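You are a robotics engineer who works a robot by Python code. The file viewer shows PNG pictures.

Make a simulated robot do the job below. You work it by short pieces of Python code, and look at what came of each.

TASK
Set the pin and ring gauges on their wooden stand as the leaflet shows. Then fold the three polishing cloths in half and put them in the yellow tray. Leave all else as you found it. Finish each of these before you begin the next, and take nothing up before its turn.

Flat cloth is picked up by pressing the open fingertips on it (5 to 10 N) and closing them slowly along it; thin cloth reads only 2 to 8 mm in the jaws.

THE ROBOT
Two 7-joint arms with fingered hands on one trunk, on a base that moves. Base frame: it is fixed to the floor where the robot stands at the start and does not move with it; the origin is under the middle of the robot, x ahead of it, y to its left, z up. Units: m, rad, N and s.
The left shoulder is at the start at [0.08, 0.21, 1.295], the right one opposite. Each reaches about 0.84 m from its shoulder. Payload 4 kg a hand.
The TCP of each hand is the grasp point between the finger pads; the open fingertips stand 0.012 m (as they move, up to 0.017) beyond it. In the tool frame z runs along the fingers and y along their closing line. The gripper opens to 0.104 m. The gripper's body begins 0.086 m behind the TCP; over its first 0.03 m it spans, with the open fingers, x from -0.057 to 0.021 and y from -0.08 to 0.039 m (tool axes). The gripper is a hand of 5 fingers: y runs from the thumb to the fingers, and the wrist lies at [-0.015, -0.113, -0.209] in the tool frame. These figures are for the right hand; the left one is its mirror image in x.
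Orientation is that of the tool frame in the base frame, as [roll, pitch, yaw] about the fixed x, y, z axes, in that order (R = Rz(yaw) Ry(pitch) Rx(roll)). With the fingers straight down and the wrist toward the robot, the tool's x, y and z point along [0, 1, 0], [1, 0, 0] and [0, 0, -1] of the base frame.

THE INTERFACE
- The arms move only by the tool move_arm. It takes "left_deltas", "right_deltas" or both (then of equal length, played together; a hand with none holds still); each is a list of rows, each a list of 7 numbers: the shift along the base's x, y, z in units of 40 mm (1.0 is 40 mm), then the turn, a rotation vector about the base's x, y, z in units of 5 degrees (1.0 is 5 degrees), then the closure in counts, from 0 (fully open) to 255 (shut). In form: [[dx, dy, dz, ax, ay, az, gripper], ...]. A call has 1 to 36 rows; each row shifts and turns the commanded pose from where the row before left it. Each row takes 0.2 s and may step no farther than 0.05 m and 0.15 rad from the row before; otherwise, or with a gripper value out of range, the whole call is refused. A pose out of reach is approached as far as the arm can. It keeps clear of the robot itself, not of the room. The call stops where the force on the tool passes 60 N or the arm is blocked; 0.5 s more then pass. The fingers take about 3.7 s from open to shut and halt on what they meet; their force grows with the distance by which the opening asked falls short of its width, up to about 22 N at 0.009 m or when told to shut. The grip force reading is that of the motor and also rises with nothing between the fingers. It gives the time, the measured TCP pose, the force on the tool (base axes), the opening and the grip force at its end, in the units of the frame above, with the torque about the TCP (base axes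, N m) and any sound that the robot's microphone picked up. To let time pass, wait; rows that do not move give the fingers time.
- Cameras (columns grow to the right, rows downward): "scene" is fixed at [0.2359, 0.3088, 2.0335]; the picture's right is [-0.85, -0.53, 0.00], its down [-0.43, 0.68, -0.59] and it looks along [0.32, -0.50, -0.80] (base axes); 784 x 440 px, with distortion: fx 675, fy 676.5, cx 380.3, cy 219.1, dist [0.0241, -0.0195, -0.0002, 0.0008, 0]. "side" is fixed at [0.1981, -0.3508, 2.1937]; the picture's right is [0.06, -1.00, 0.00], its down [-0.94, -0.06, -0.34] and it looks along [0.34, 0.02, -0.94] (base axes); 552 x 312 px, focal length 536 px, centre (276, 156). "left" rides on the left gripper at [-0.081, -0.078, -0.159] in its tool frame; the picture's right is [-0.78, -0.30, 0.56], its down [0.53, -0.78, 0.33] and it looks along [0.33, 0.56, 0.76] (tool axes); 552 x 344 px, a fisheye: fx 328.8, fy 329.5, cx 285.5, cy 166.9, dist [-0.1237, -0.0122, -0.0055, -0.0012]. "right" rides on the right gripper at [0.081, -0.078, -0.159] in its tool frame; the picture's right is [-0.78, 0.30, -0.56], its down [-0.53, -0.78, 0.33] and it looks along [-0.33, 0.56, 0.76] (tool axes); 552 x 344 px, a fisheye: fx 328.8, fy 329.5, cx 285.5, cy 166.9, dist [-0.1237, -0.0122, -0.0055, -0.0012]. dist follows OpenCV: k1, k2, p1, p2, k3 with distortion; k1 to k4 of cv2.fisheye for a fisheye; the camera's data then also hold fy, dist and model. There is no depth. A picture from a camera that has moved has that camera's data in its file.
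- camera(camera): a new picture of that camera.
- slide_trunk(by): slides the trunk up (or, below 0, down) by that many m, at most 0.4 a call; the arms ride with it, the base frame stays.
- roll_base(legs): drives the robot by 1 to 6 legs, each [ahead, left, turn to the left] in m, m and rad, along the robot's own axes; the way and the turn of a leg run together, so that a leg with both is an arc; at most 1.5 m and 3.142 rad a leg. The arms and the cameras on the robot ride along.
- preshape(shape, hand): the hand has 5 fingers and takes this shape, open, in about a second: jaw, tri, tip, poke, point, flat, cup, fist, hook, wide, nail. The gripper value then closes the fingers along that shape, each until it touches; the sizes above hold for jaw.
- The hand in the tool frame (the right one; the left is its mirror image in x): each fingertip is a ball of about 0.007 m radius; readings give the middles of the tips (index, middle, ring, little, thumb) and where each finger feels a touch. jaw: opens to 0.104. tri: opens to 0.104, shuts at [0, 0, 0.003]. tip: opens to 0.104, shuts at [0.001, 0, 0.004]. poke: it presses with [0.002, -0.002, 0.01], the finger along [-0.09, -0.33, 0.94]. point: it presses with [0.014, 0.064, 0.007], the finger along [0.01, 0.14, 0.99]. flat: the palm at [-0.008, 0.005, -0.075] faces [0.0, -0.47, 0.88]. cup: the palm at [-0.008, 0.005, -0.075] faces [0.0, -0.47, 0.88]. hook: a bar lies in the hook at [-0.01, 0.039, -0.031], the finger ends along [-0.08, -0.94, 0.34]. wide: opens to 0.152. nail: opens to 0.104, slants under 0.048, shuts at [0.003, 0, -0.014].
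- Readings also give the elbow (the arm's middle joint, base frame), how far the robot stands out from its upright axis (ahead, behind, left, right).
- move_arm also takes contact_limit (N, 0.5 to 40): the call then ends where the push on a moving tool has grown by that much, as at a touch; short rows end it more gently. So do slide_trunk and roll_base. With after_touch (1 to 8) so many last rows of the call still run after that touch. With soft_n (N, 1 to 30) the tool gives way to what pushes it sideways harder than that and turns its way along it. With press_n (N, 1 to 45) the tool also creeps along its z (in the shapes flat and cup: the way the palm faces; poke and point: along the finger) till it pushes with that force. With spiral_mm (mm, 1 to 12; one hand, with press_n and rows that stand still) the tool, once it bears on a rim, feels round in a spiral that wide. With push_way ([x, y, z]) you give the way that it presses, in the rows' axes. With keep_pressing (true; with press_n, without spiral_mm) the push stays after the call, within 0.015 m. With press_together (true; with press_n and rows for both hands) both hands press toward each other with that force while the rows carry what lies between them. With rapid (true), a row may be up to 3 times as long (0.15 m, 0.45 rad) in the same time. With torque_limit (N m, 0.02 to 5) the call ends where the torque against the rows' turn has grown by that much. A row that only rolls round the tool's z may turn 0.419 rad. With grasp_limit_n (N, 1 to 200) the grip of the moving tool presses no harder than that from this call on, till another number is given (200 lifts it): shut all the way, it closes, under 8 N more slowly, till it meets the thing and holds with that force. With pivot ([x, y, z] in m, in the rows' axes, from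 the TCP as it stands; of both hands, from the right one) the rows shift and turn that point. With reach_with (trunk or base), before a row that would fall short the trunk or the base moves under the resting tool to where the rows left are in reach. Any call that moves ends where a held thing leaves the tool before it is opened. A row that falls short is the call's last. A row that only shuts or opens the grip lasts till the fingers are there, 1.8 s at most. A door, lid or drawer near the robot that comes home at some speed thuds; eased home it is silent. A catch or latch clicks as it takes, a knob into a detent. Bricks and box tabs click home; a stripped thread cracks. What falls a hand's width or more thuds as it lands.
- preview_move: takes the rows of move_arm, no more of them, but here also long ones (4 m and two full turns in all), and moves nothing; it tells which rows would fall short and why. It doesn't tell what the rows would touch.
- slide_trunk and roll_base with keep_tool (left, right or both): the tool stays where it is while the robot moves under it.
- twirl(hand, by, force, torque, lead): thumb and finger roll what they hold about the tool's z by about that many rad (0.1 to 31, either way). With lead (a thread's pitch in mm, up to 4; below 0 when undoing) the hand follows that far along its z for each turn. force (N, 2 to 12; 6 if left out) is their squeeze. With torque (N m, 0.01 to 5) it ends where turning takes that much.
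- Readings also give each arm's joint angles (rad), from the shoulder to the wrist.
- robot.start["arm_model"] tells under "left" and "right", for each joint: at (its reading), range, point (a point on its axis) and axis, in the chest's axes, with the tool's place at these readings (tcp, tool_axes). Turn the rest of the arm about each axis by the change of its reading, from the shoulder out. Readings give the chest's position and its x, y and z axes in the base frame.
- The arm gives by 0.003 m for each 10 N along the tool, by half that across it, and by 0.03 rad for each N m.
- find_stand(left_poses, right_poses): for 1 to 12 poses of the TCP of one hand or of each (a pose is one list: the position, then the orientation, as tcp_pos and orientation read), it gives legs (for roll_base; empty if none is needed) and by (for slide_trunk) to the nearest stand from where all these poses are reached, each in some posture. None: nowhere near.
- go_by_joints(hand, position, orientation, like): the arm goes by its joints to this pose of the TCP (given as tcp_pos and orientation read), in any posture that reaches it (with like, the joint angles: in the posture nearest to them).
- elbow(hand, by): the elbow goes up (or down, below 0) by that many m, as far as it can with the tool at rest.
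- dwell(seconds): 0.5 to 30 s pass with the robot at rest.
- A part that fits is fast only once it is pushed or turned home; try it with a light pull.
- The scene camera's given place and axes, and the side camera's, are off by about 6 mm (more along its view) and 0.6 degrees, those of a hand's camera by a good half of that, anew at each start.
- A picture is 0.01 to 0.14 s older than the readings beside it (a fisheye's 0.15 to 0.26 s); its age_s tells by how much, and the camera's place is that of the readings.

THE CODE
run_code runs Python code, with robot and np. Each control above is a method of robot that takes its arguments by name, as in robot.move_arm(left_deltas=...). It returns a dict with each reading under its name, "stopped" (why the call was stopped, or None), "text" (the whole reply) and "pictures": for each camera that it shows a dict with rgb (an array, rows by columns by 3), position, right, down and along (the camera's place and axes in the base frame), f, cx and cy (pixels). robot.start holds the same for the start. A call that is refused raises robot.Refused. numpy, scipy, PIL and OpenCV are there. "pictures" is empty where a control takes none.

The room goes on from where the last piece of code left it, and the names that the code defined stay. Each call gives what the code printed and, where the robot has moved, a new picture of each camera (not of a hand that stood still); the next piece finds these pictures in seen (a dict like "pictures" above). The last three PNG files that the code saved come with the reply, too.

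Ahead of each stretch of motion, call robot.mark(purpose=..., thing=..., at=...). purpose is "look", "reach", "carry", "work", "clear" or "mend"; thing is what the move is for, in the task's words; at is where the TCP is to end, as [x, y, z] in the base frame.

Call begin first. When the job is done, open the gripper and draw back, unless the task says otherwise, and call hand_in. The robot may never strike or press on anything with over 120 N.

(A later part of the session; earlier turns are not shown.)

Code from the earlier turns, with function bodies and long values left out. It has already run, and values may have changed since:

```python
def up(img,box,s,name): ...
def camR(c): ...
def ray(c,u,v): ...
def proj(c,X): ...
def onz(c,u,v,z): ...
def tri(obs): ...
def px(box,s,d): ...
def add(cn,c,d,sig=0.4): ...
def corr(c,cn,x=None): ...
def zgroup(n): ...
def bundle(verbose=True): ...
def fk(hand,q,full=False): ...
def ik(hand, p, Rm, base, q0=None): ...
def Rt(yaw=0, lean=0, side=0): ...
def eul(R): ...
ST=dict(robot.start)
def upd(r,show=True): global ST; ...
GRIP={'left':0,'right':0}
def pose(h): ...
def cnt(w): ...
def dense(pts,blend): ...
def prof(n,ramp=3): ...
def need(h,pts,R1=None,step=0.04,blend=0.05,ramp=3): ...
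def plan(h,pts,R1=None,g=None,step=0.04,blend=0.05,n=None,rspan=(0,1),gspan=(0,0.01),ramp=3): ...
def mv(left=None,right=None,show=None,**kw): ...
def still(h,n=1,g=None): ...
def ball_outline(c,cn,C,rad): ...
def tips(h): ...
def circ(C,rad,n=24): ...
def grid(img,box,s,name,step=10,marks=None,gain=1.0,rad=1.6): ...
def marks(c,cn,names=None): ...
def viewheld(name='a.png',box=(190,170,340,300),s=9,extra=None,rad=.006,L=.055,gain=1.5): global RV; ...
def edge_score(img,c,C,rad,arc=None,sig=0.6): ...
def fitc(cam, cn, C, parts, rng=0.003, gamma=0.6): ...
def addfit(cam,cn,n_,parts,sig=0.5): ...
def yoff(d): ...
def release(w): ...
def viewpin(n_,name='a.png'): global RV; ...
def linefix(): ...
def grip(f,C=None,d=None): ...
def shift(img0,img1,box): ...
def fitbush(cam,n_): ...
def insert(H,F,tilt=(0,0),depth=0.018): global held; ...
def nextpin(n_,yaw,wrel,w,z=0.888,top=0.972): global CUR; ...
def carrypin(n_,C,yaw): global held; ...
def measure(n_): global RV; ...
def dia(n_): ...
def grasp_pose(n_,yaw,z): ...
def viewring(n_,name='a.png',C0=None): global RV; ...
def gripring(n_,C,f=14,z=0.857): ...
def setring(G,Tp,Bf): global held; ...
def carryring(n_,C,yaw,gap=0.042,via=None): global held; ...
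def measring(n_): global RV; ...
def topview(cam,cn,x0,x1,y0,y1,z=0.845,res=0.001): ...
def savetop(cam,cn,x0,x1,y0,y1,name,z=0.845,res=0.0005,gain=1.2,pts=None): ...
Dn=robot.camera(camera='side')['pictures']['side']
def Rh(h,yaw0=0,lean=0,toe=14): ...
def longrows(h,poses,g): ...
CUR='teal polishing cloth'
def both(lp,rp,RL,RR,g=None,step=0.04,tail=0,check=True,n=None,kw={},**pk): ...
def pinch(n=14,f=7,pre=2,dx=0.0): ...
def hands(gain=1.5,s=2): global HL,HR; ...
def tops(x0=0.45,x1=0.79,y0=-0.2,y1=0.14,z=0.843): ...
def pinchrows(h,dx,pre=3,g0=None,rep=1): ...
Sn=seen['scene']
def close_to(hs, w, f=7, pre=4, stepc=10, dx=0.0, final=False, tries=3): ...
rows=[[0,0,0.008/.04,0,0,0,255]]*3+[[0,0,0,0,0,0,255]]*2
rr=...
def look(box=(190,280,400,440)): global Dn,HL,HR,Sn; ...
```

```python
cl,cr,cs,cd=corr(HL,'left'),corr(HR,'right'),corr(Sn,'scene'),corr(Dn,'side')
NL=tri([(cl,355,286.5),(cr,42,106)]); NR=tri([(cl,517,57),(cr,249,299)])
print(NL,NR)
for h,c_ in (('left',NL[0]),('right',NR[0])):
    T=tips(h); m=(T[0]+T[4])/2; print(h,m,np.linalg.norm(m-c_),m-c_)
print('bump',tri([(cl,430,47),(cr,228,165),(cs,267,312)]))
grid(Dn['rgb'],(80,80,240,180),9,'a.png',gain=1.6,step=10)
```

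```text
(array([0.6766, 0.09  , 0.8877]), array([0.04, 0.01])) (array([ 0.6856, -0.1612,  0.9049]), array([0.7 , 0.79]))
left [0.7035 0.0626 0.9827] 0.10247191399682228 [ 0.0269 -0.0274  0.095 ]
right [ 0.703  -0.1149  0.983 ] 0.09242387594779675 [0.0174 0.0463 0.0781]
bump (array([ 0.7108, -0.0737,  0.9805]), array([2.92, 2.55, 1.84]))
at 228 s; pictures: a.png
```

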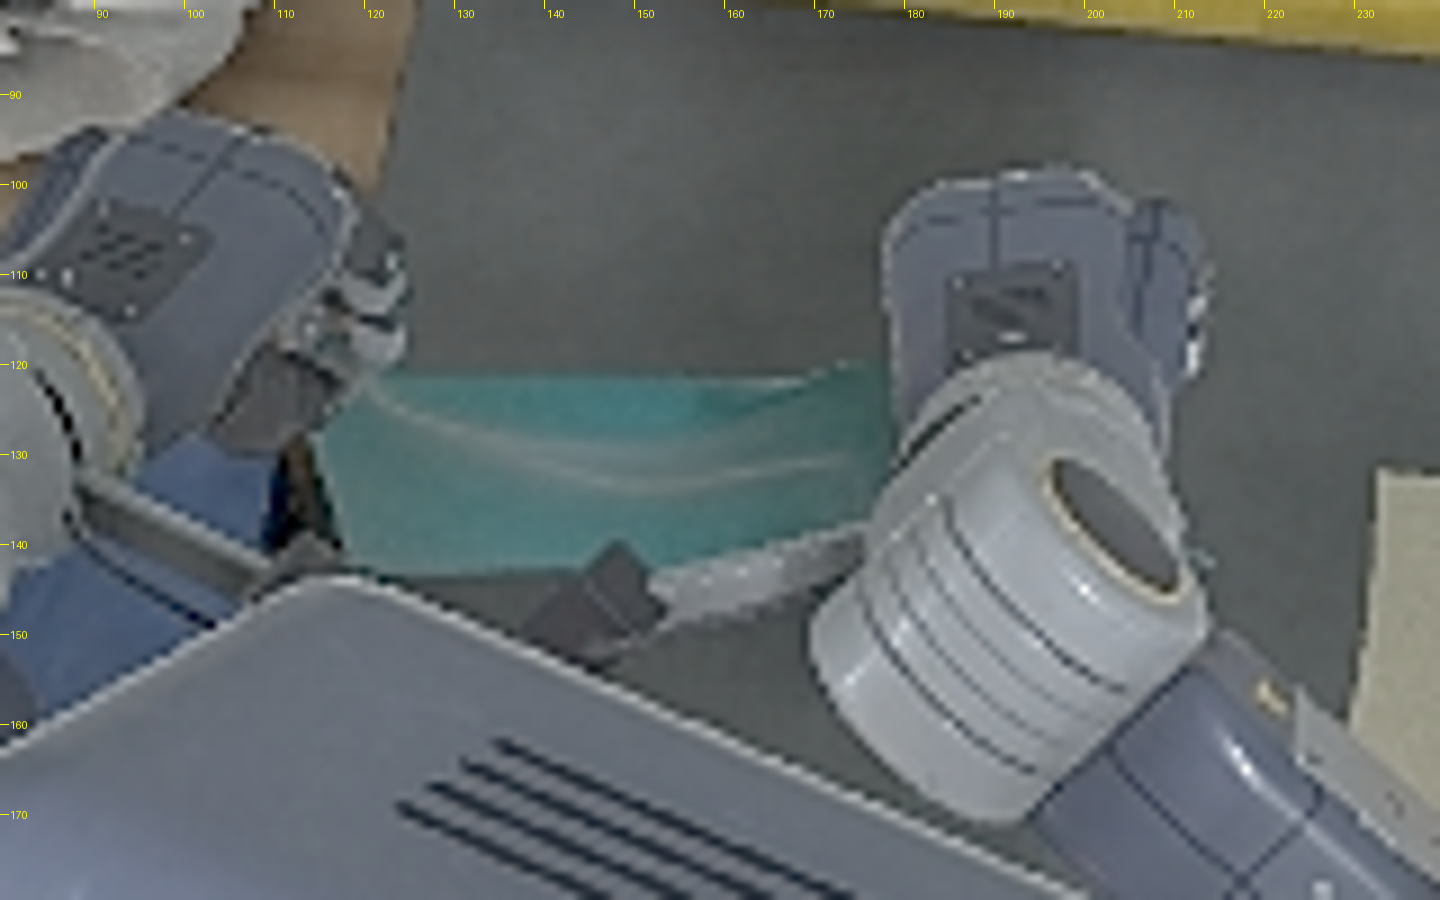

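```python
import inspect
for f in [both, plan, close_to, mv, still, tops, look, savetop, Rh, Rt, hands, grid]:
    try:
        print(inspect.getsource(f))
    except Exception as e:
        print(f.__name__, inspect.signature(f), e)
from PIL import Image
sc=robot.camera(camera="scene"); sd=robot.camera(camera="side")
print(type(sc), sc.keys())
```

```text
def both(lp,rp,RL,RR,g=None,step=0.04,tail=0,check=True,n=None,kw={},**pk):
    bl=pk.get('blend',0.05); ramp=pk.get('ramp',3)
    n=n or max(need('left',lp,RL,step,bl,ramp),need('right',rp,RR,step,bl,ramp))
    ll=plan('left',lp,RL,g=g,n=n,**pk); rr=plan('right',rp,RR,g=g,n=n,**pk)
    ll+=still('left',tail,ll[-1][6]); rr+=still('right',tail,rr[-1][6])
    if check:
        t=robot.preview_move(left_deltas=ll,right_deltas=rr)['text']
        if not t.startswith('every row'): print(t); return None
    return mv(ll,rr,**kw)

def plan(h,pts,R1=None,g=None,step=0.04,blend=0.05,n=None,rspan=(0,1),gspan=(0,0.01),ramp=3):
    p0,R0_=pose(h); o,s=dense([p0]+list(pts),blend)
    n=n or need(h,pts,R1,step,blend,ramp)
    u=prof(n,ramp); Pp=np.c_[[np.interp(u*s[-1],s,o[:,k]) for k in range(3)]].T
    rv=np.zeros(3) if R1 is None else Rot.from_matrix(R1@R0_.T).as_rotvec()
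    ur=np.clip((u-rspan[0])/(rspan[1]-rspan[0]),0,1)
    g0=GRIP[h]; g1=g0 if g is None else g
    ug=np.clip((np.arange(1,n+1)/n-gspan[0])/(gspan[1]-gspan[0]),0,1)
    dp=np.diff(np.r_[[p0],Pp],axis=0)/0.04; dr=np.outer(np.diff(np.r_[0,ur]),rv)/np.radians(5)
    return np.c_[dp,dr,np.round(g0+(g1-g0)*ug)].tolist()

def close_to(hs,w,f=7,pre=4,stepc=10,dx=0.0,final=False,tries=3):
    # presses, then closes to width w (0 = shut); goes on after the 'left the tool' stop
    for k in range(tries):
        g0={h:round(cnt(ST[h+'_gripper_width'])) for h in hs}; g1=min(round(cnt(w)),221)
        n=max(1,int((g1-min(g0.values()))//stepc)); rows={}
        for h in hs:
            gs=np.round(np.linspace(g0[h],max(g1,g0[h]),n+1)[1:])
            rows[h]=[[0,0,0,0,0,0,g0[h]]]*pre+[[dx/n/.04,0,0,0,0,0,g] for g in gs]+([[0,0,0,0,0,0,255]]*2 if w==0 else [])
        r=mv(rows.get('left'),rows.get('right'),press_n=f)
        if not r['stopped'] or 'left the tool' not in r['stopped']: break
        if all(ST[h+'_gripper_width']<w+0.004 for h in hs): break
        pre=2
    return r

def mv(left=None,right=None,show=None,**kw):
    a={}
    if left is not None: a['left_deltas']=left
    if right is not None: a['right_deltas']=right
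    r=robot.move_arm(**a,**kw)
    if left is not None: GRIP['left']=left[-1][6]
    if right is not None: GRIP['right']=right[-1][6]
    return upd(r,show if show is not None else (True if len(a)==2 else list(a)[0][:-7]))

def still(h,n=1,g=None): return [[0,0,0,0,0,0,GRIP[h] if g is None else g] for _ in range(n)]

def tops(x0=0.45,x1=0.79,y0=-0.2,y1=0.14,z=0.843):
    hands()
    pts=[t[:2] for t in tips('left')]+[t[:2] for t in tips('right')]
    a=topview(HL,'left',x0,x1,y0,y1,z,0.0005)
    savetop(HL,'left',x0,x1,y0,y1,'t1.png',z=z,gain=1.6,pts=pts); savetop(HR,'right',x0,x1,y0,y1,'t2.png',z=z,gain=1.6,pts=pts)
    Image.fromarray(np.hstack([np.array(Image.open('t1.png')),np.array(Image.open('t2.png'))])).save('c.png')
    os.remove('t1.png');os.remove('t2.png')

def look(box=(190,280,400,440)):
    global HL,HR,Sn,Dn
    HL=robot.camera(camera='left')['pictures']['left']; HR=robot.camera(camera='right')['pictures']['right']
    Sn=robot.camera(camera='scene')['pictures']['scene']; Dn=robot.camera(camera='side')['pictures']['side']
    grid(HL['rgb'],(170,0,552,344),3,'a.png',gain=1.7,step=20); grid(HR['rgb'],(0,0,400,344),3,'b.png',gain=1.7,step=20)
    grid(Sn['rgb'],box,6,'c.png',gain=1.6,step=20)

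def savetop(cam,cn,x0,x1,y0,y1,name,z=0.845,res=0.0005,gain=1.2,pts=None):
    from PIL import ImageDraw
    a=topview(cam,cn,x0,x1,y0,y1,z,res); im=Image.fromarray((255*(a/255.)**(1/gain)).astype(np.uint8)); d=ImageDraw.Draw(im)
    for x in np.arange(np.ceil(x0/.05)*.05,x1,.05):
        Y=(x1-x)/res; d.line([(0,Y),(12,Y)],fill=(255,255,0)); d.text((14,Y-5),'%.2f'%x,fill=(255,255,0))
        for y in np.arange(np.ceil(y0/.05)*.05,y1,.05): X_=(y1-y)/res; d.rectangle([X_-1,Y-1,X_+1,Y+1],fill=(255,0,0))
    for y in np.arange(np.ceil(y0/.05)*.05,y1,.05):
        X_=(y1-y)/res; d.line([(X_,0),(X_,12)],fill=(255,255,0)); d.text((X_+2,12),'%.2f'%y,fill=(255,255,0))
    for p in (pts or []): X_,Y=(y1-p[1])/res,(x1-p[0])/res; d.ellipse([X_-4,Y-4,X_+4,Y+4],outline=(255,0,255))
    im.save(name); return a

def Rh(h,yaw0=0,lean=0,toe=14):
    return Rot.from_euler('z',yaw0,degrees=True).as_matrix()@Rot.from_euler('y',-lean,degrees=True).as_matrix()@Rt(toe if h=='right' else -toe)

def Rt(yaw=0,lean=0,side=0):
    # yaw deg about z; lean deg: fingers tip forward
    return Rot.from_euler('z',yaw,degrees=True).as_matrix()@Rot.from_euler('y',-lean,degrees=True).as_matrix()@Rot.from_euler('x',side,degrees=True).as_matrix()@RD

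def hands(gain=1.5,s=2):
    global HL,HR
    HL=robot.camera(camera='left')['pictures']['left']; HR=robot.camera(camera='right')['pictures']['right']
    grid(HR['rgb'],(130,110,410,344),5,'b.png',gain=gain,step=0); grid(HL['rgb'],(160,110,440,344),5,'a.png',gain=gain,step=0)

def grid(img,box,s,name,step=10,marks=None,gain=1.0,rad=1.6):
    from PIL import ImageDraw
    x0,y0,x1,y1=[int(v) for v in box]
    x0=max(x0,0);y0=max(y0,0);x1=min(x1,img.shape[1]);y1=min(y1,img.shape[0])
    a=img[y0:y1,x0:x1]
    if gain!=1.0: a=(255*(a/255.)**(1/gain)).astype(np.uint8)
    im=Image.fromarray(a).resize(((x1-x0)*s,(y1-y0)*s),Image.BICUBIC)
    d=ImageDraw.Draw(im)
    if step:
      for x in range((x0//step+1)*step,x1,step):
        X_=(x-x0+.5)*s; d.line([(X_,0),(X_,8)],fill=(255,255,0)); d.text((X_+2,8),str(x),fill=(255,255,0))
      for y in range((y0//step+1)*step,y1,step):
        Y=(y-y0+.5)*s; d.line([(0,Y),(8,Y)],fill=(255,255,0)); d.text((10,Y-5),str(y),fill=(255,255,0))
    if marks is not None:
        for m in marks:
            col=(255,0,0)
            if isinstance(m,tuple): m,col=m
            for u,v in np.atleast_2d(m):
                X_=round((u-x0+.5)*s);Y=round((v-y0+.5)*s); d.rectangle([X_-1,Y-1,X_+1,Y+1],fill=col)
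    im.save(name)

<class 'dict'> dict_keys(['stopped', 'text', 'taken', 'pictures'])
at 229 s; pictures: none, as the robot has not moved
```

```python
look()
Image.fromarray(Sn['rgb']).resize((1568,880),Image.BICUBIC).save('a.png')
Image.fromarray(Dn['rgb']).resize((1656,936),Image.BICUBIC).save('b.png')
Image.fromarray(np.hstack([HL['rgb'],HR['rgb']])).resize((2208,688),Image.BICUBIC).save('c.png')
print(pose('left'),pose('right'))
```

```text
(array([0.7   , 0.0681, 0.9849]), array([[ 0.2645,  0.9551,  0.1333],
       [ 0.9638, -0.2665, -0.0026],
       [ 0.033 ,  0.1292, -0.9911]])) (array([ 0.6979, -0.1222,  0.9846]), array([[-0.2154,  0.9679,  0.1294],
       [ 0.976 ,  0.2178, -0.005 ],
       [-0.033 ,  0.1252, -0.9916]]))
at 229 s; pictures: a.png, b.png
```

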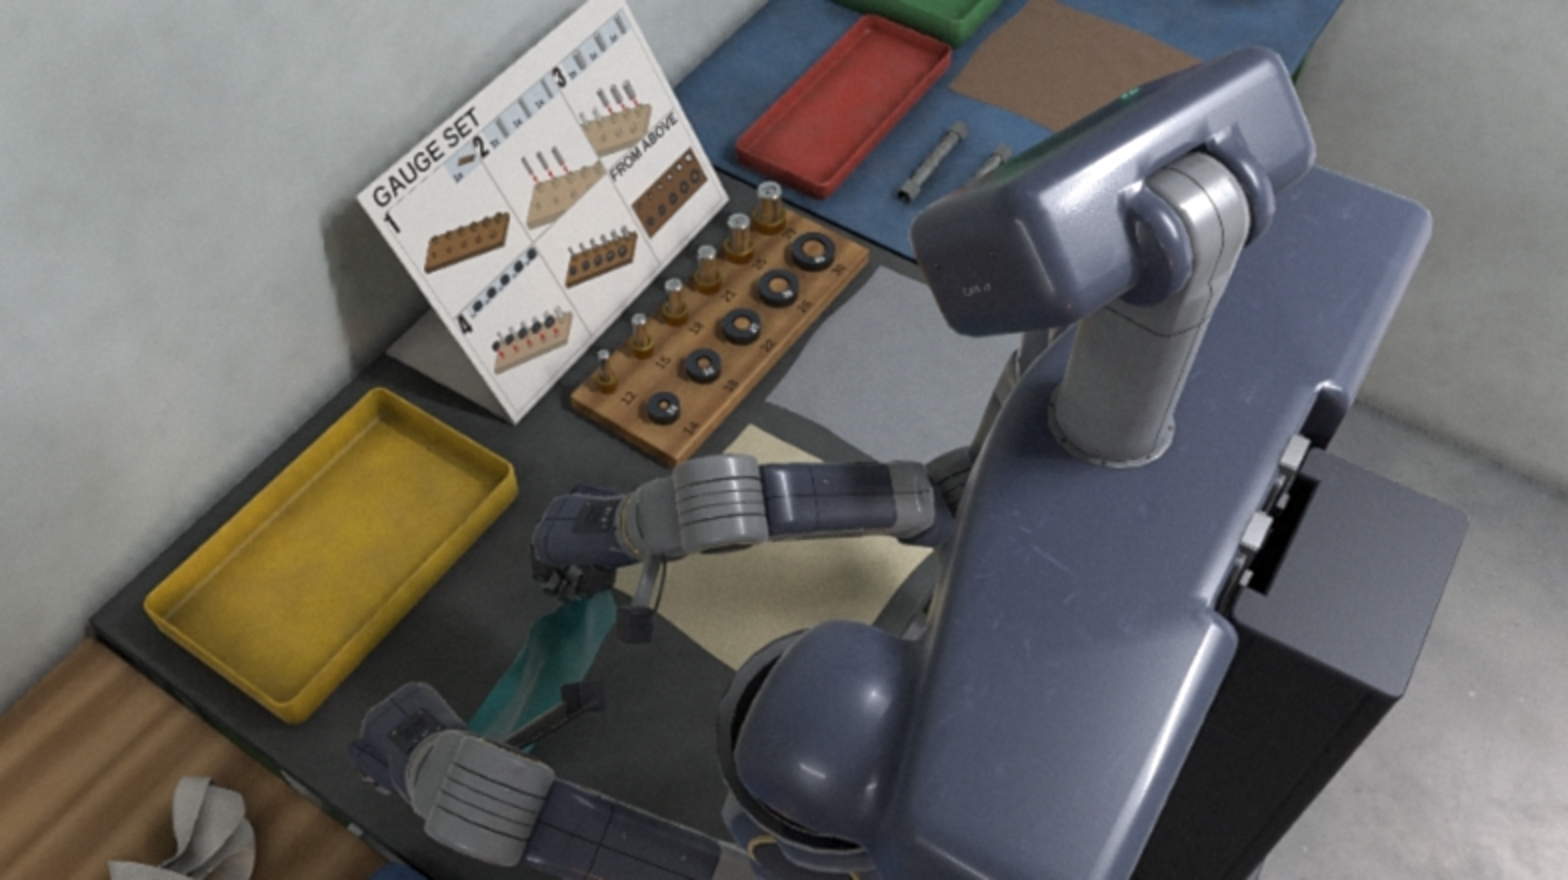

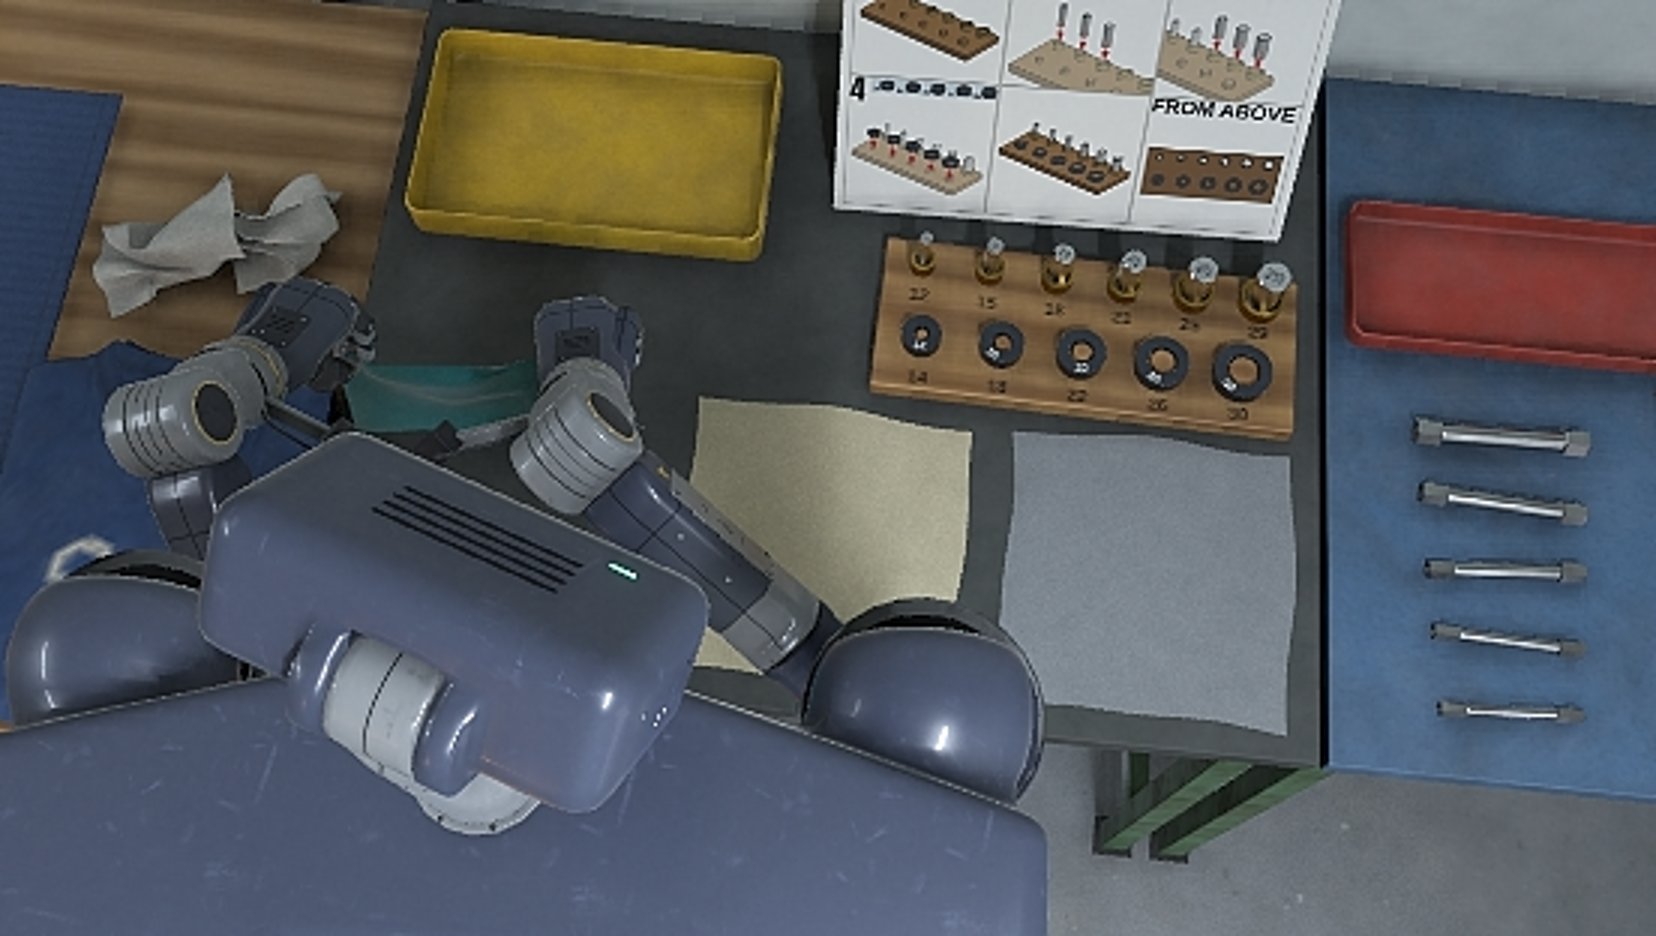

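View /tmp/c.png

```text
The path /tmp/c.png does not exist. Please provide a valid path.
```

```python
import os; print(os.getcwd())
g=lambda a:(255*(a/255.)**(1/1.6)).astype(np.uint8)
Image.fromarray(g(HL['rgb'])).resize((1380,860),Image.BICUBIC).save('a.png')
Image.fromarray(g(HR['rgb'])).resize((1380,860),Image.BICUBIC).save('b.png')
grid(Sn['rgb'],(190,270,380,410),7,'c.png',gain=1.8,step=20)
```

```text
/workdir/runs/start0
at 229 s; pictures: a.png, b.png, c.png
```

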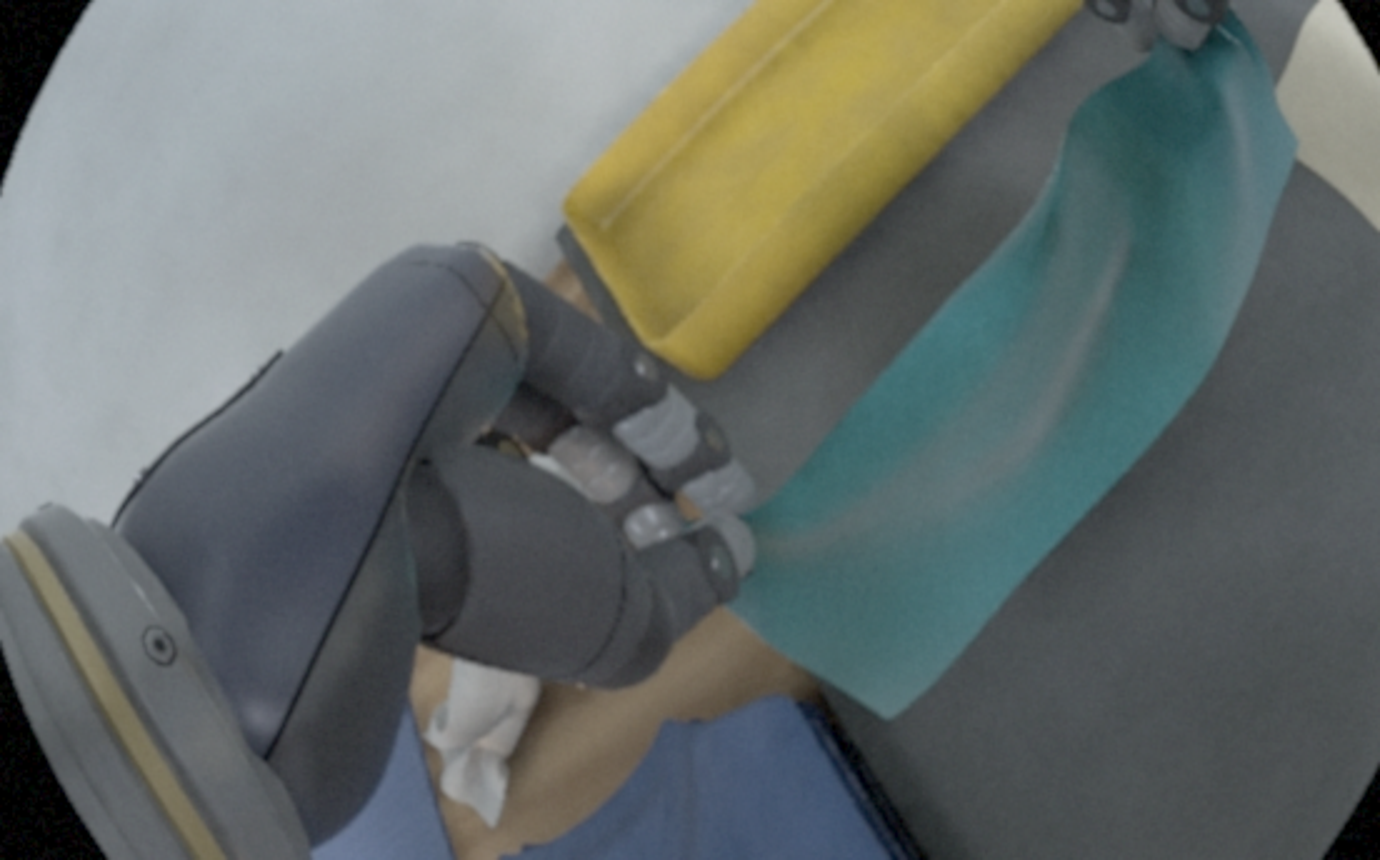

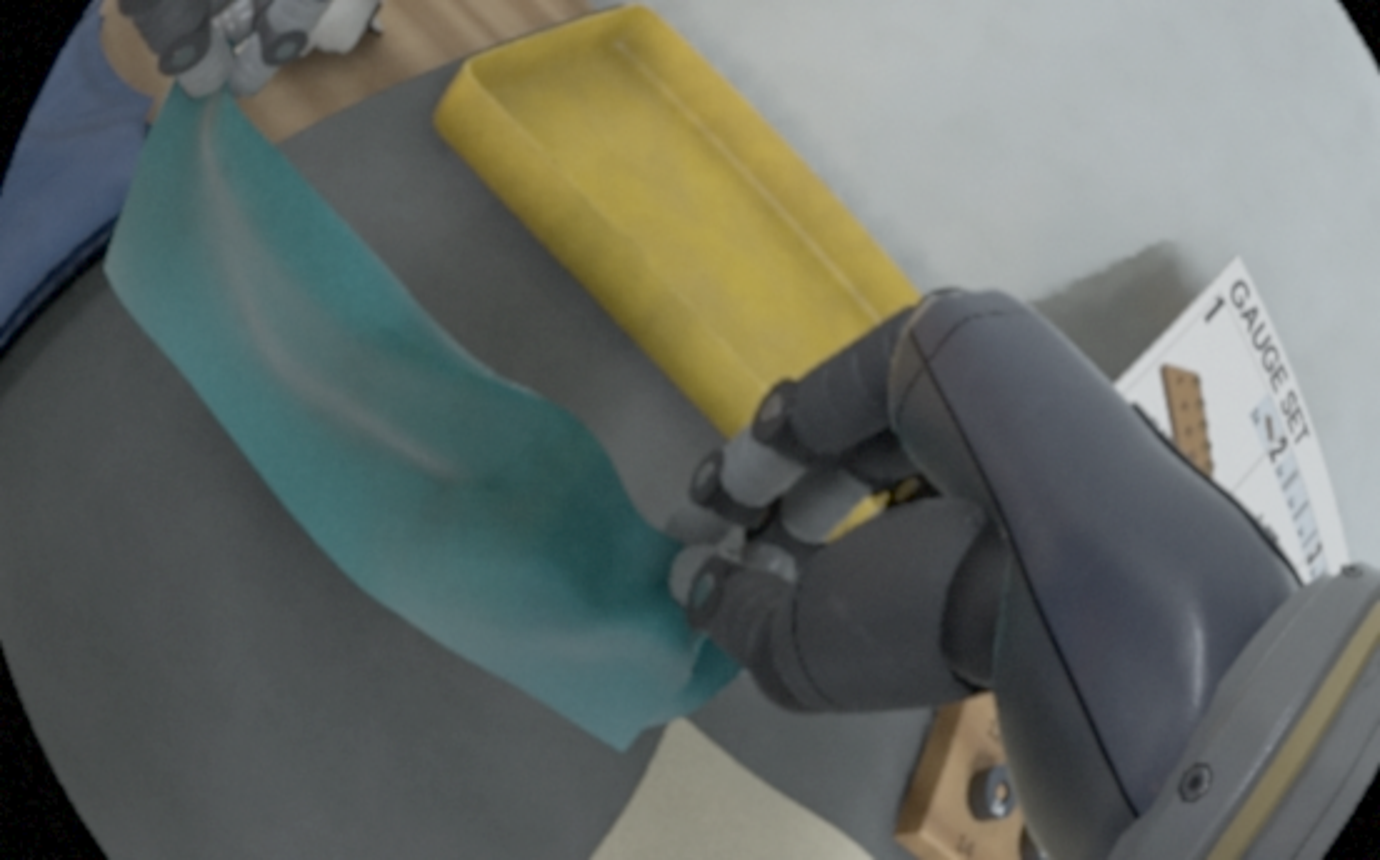

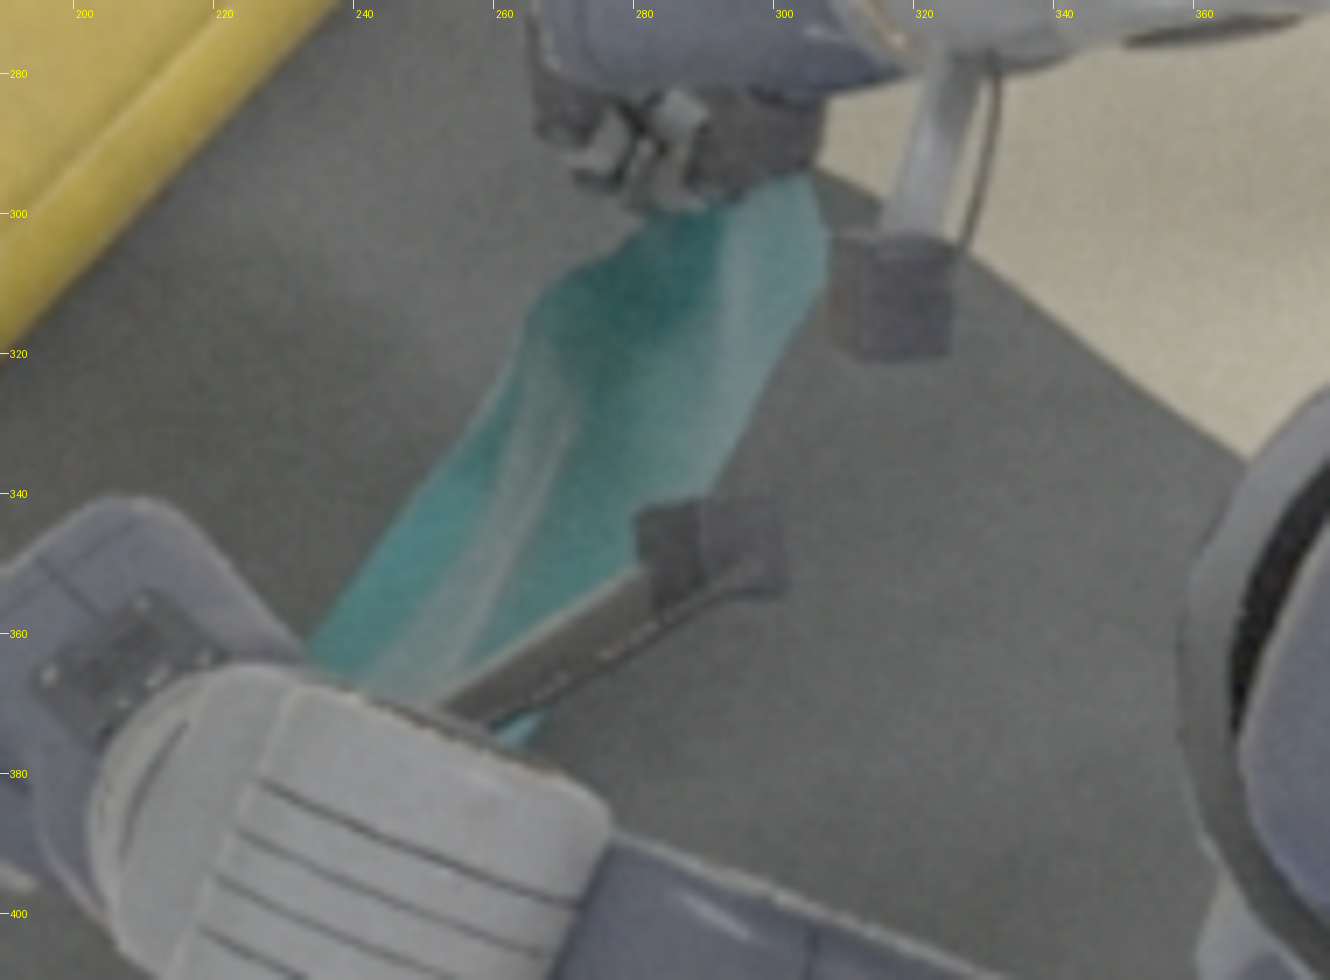

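```python
robot.mark(purpose="work",thing="teal polishing cloth",at=[0.71,0.068,0.953])
def LR(path,yl=0.068,yr=-0.122,dxr=0.0,dzr=0.0):
    return [np.array([x,yl,z]) for x,z in path],[np.array([x+dxr,yr,z+dzr]) for x,z in path]
lp,rp=LR([(0.655,1.035),(0.60,1.035),(0.625,1.0),(0.71,0.955)],dxr=-0.002)
r=both(lp,rp,Rh('left',-1.5,2),Rh('right',-1.5,2),step=0.016,tail=3,blend=0.025)
look()
Image.fromarray(g(HL['rgb'])).resize((1380,860),Image.BICUBIC).save('a.png')
Image.fromarray(g(HR['rgb'])).resize((1380,860),Image.BICUBIC).save('b.png')
grid(Sn['rgb'],(190,270,380,420),7,'c.png',gain=1.8,step=20)
```

```text
stopped: None | t 233.6
left [0.7101 0.0677 0.9547] [ 3.1   -0.01   1.302] F [-0.9, -1.1, 0.5] T [0.04, 0.03, 0.1] w 0.0026 gf 21.7
right [ 0.7087 -0.1225  0.9554] [3.107 0.012 1.789] F [-0.9, 0.0, 1.2] T [-0.03, -0.01, 0.06] w 0.0005 gf 22.0
   left_mean force : [-0.59, -1.14, 0.43]
   right_mean force : [-0.67, 0.21, 1.0]
   left joints allow a turn about the tool's z of : [3.491, -1.745]
   right joints allow a turn about the tool's z of : [2.793, -3.84]
at 234 s; pictures: scene, right, left, side, a.png, b.png, c.png
```

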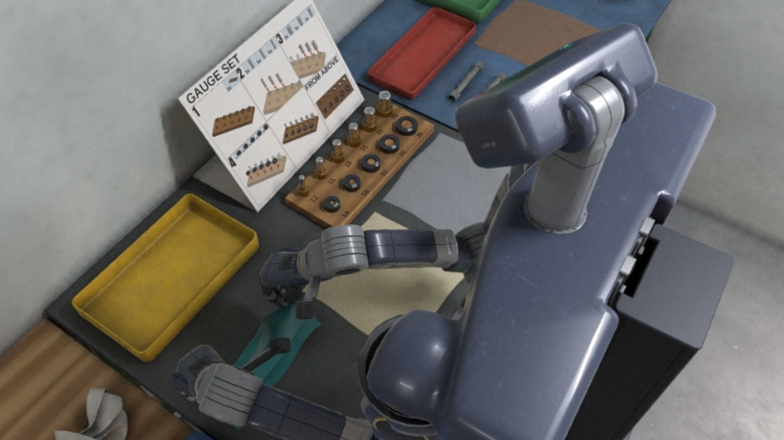

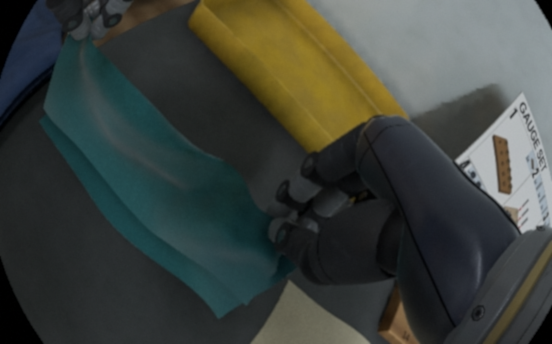

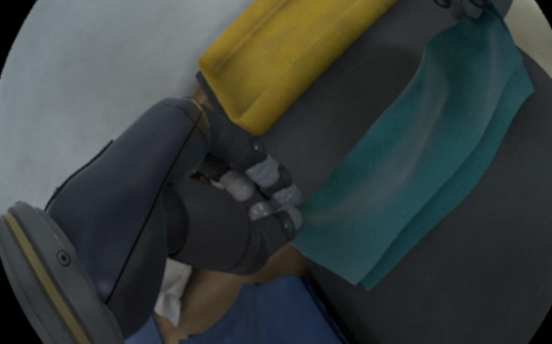

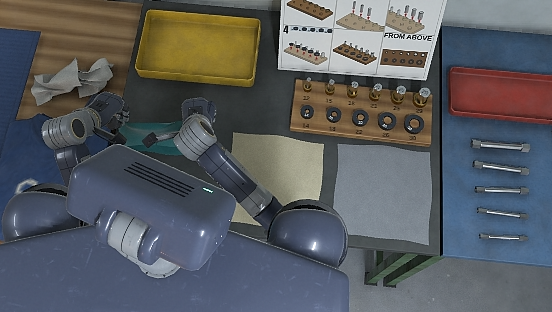

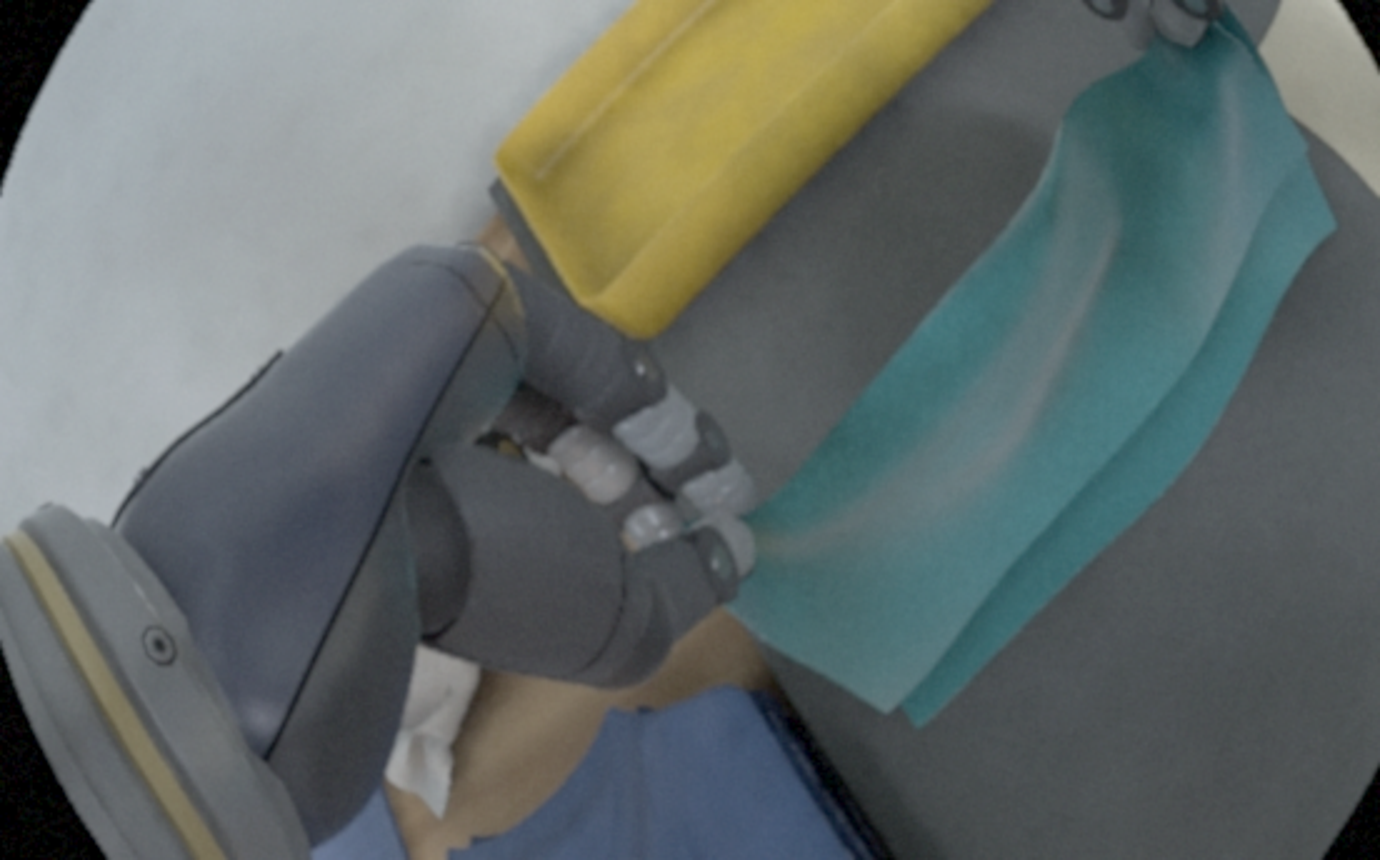

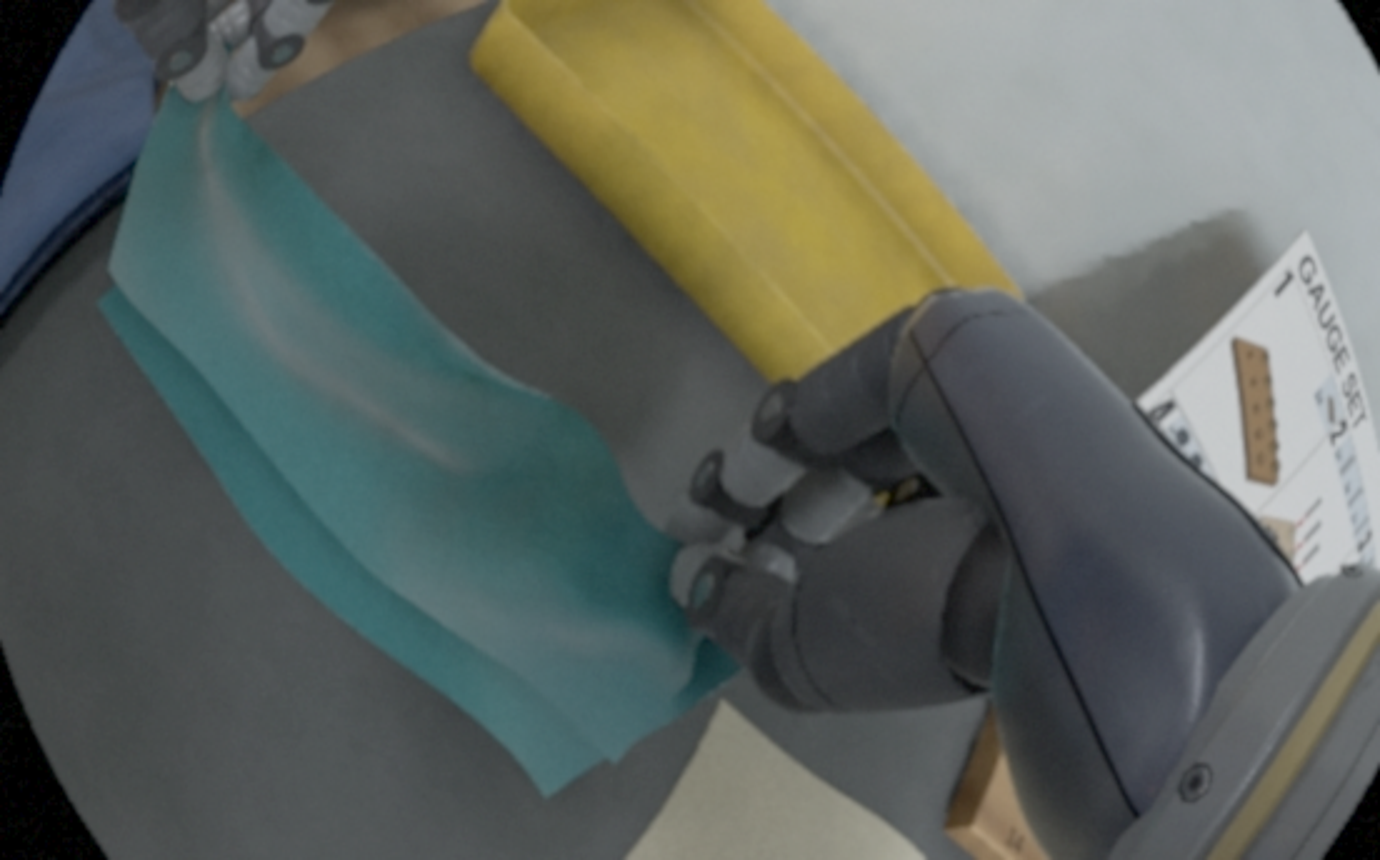

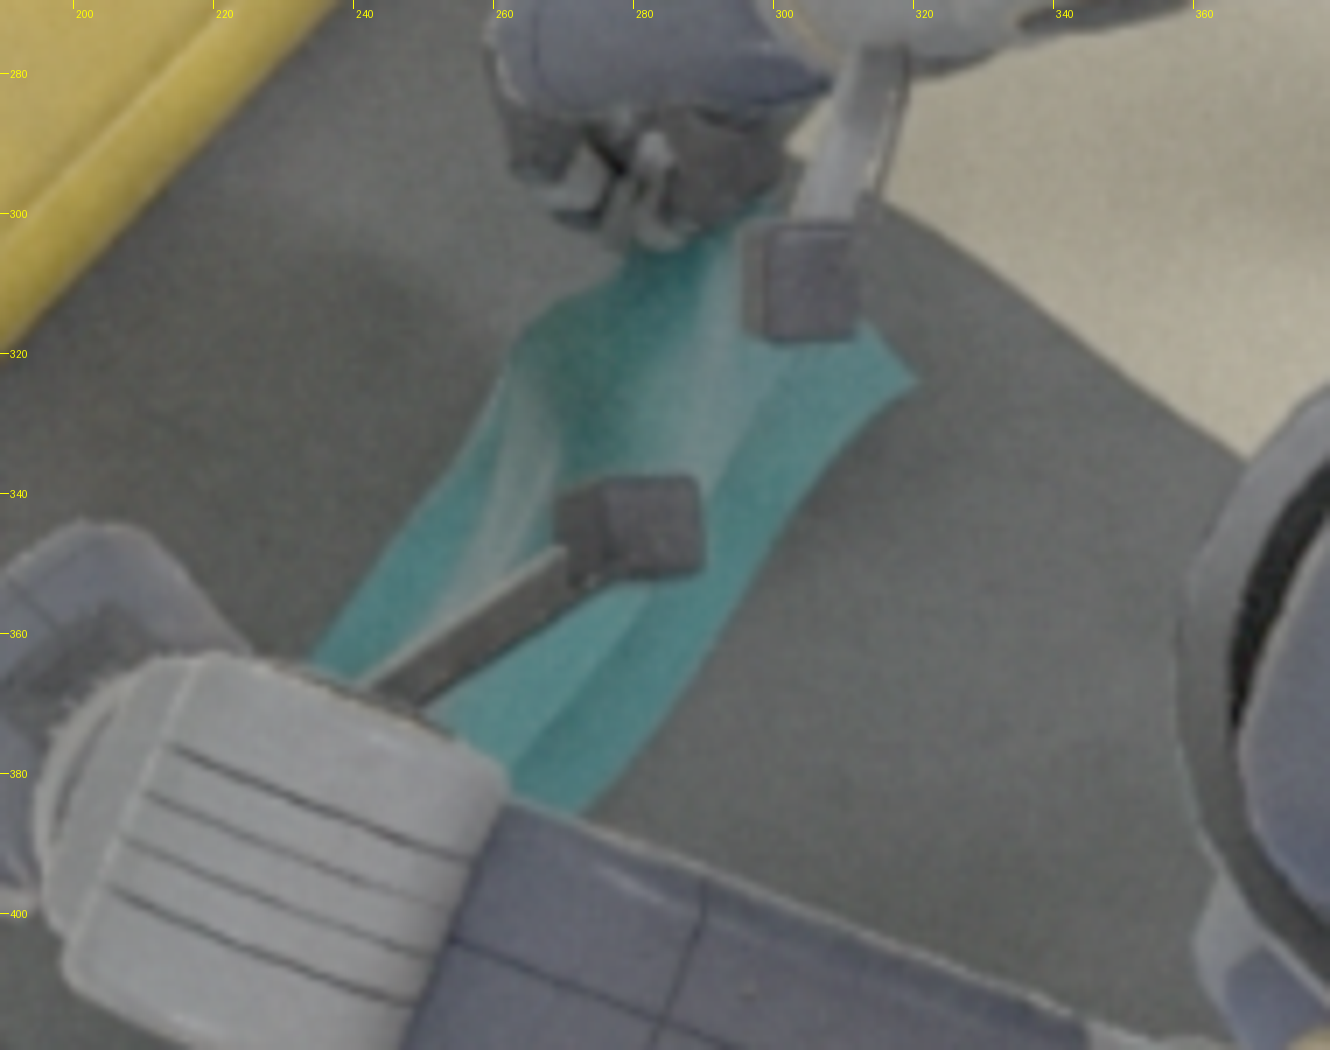

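```python
cL=corr(HL,'left'); cR=corr(HR,'right')
def T2(a,b,s=2.5):
    f=lambda p:((p[0]+.5)/s-.5,(p[1]+.5)/s-.5)
    return tri([(corr(HL,'left'),*f(a)),(corr(HR,'right'),*f(b))])
for n,a,b in [('NL',(888,712),(108,272)),('FL',(920,727),(98,305)),('NR',(1307,150),(615,763)),('FR',(1336,228),(549,797)),('bump',(1072,105),(590,425))]:
    print(n,T2(a,b))
print(np.round(tips('left'),3),np.round(tips('right'),3))
tops(0.55,0.8,-0.2,0.14)
```

```text
NL (array([0.6804, 0.0902, 0.8549]), array([0.61, 0.58]))
FL (array([0.6719, 0.0882, 0.8427]), array([0.37, 0.36]))
NR (array([ 0.6816, -0.1608,  0.8793]), array([0.05, 0.08]))
FR (array([ 0.6662, -0.1634,  0.8401]), array([0.03, 0.04]))
bump (array([ 0.7284, -0.0791,  0.9424]), array([0.46, 0.45]))
[[0.719 0.058 0.95 ]
 [0.717 0.077 0.953]
 [0.72  0.093 0.954]
 [0.727 0.107 0.968]
 [0.708 0.066 0.955]] [[ 0.72  -0.113  0.951]
 [ 0.716 -0.132  0.954]
 [ 0.717 -0.148  0.956]
 [ 0.723 -0.163  0.968]
 [ 0.71  -0.12   0.955]]
at 235 s; pictures: b.png, a.png, c.png
```

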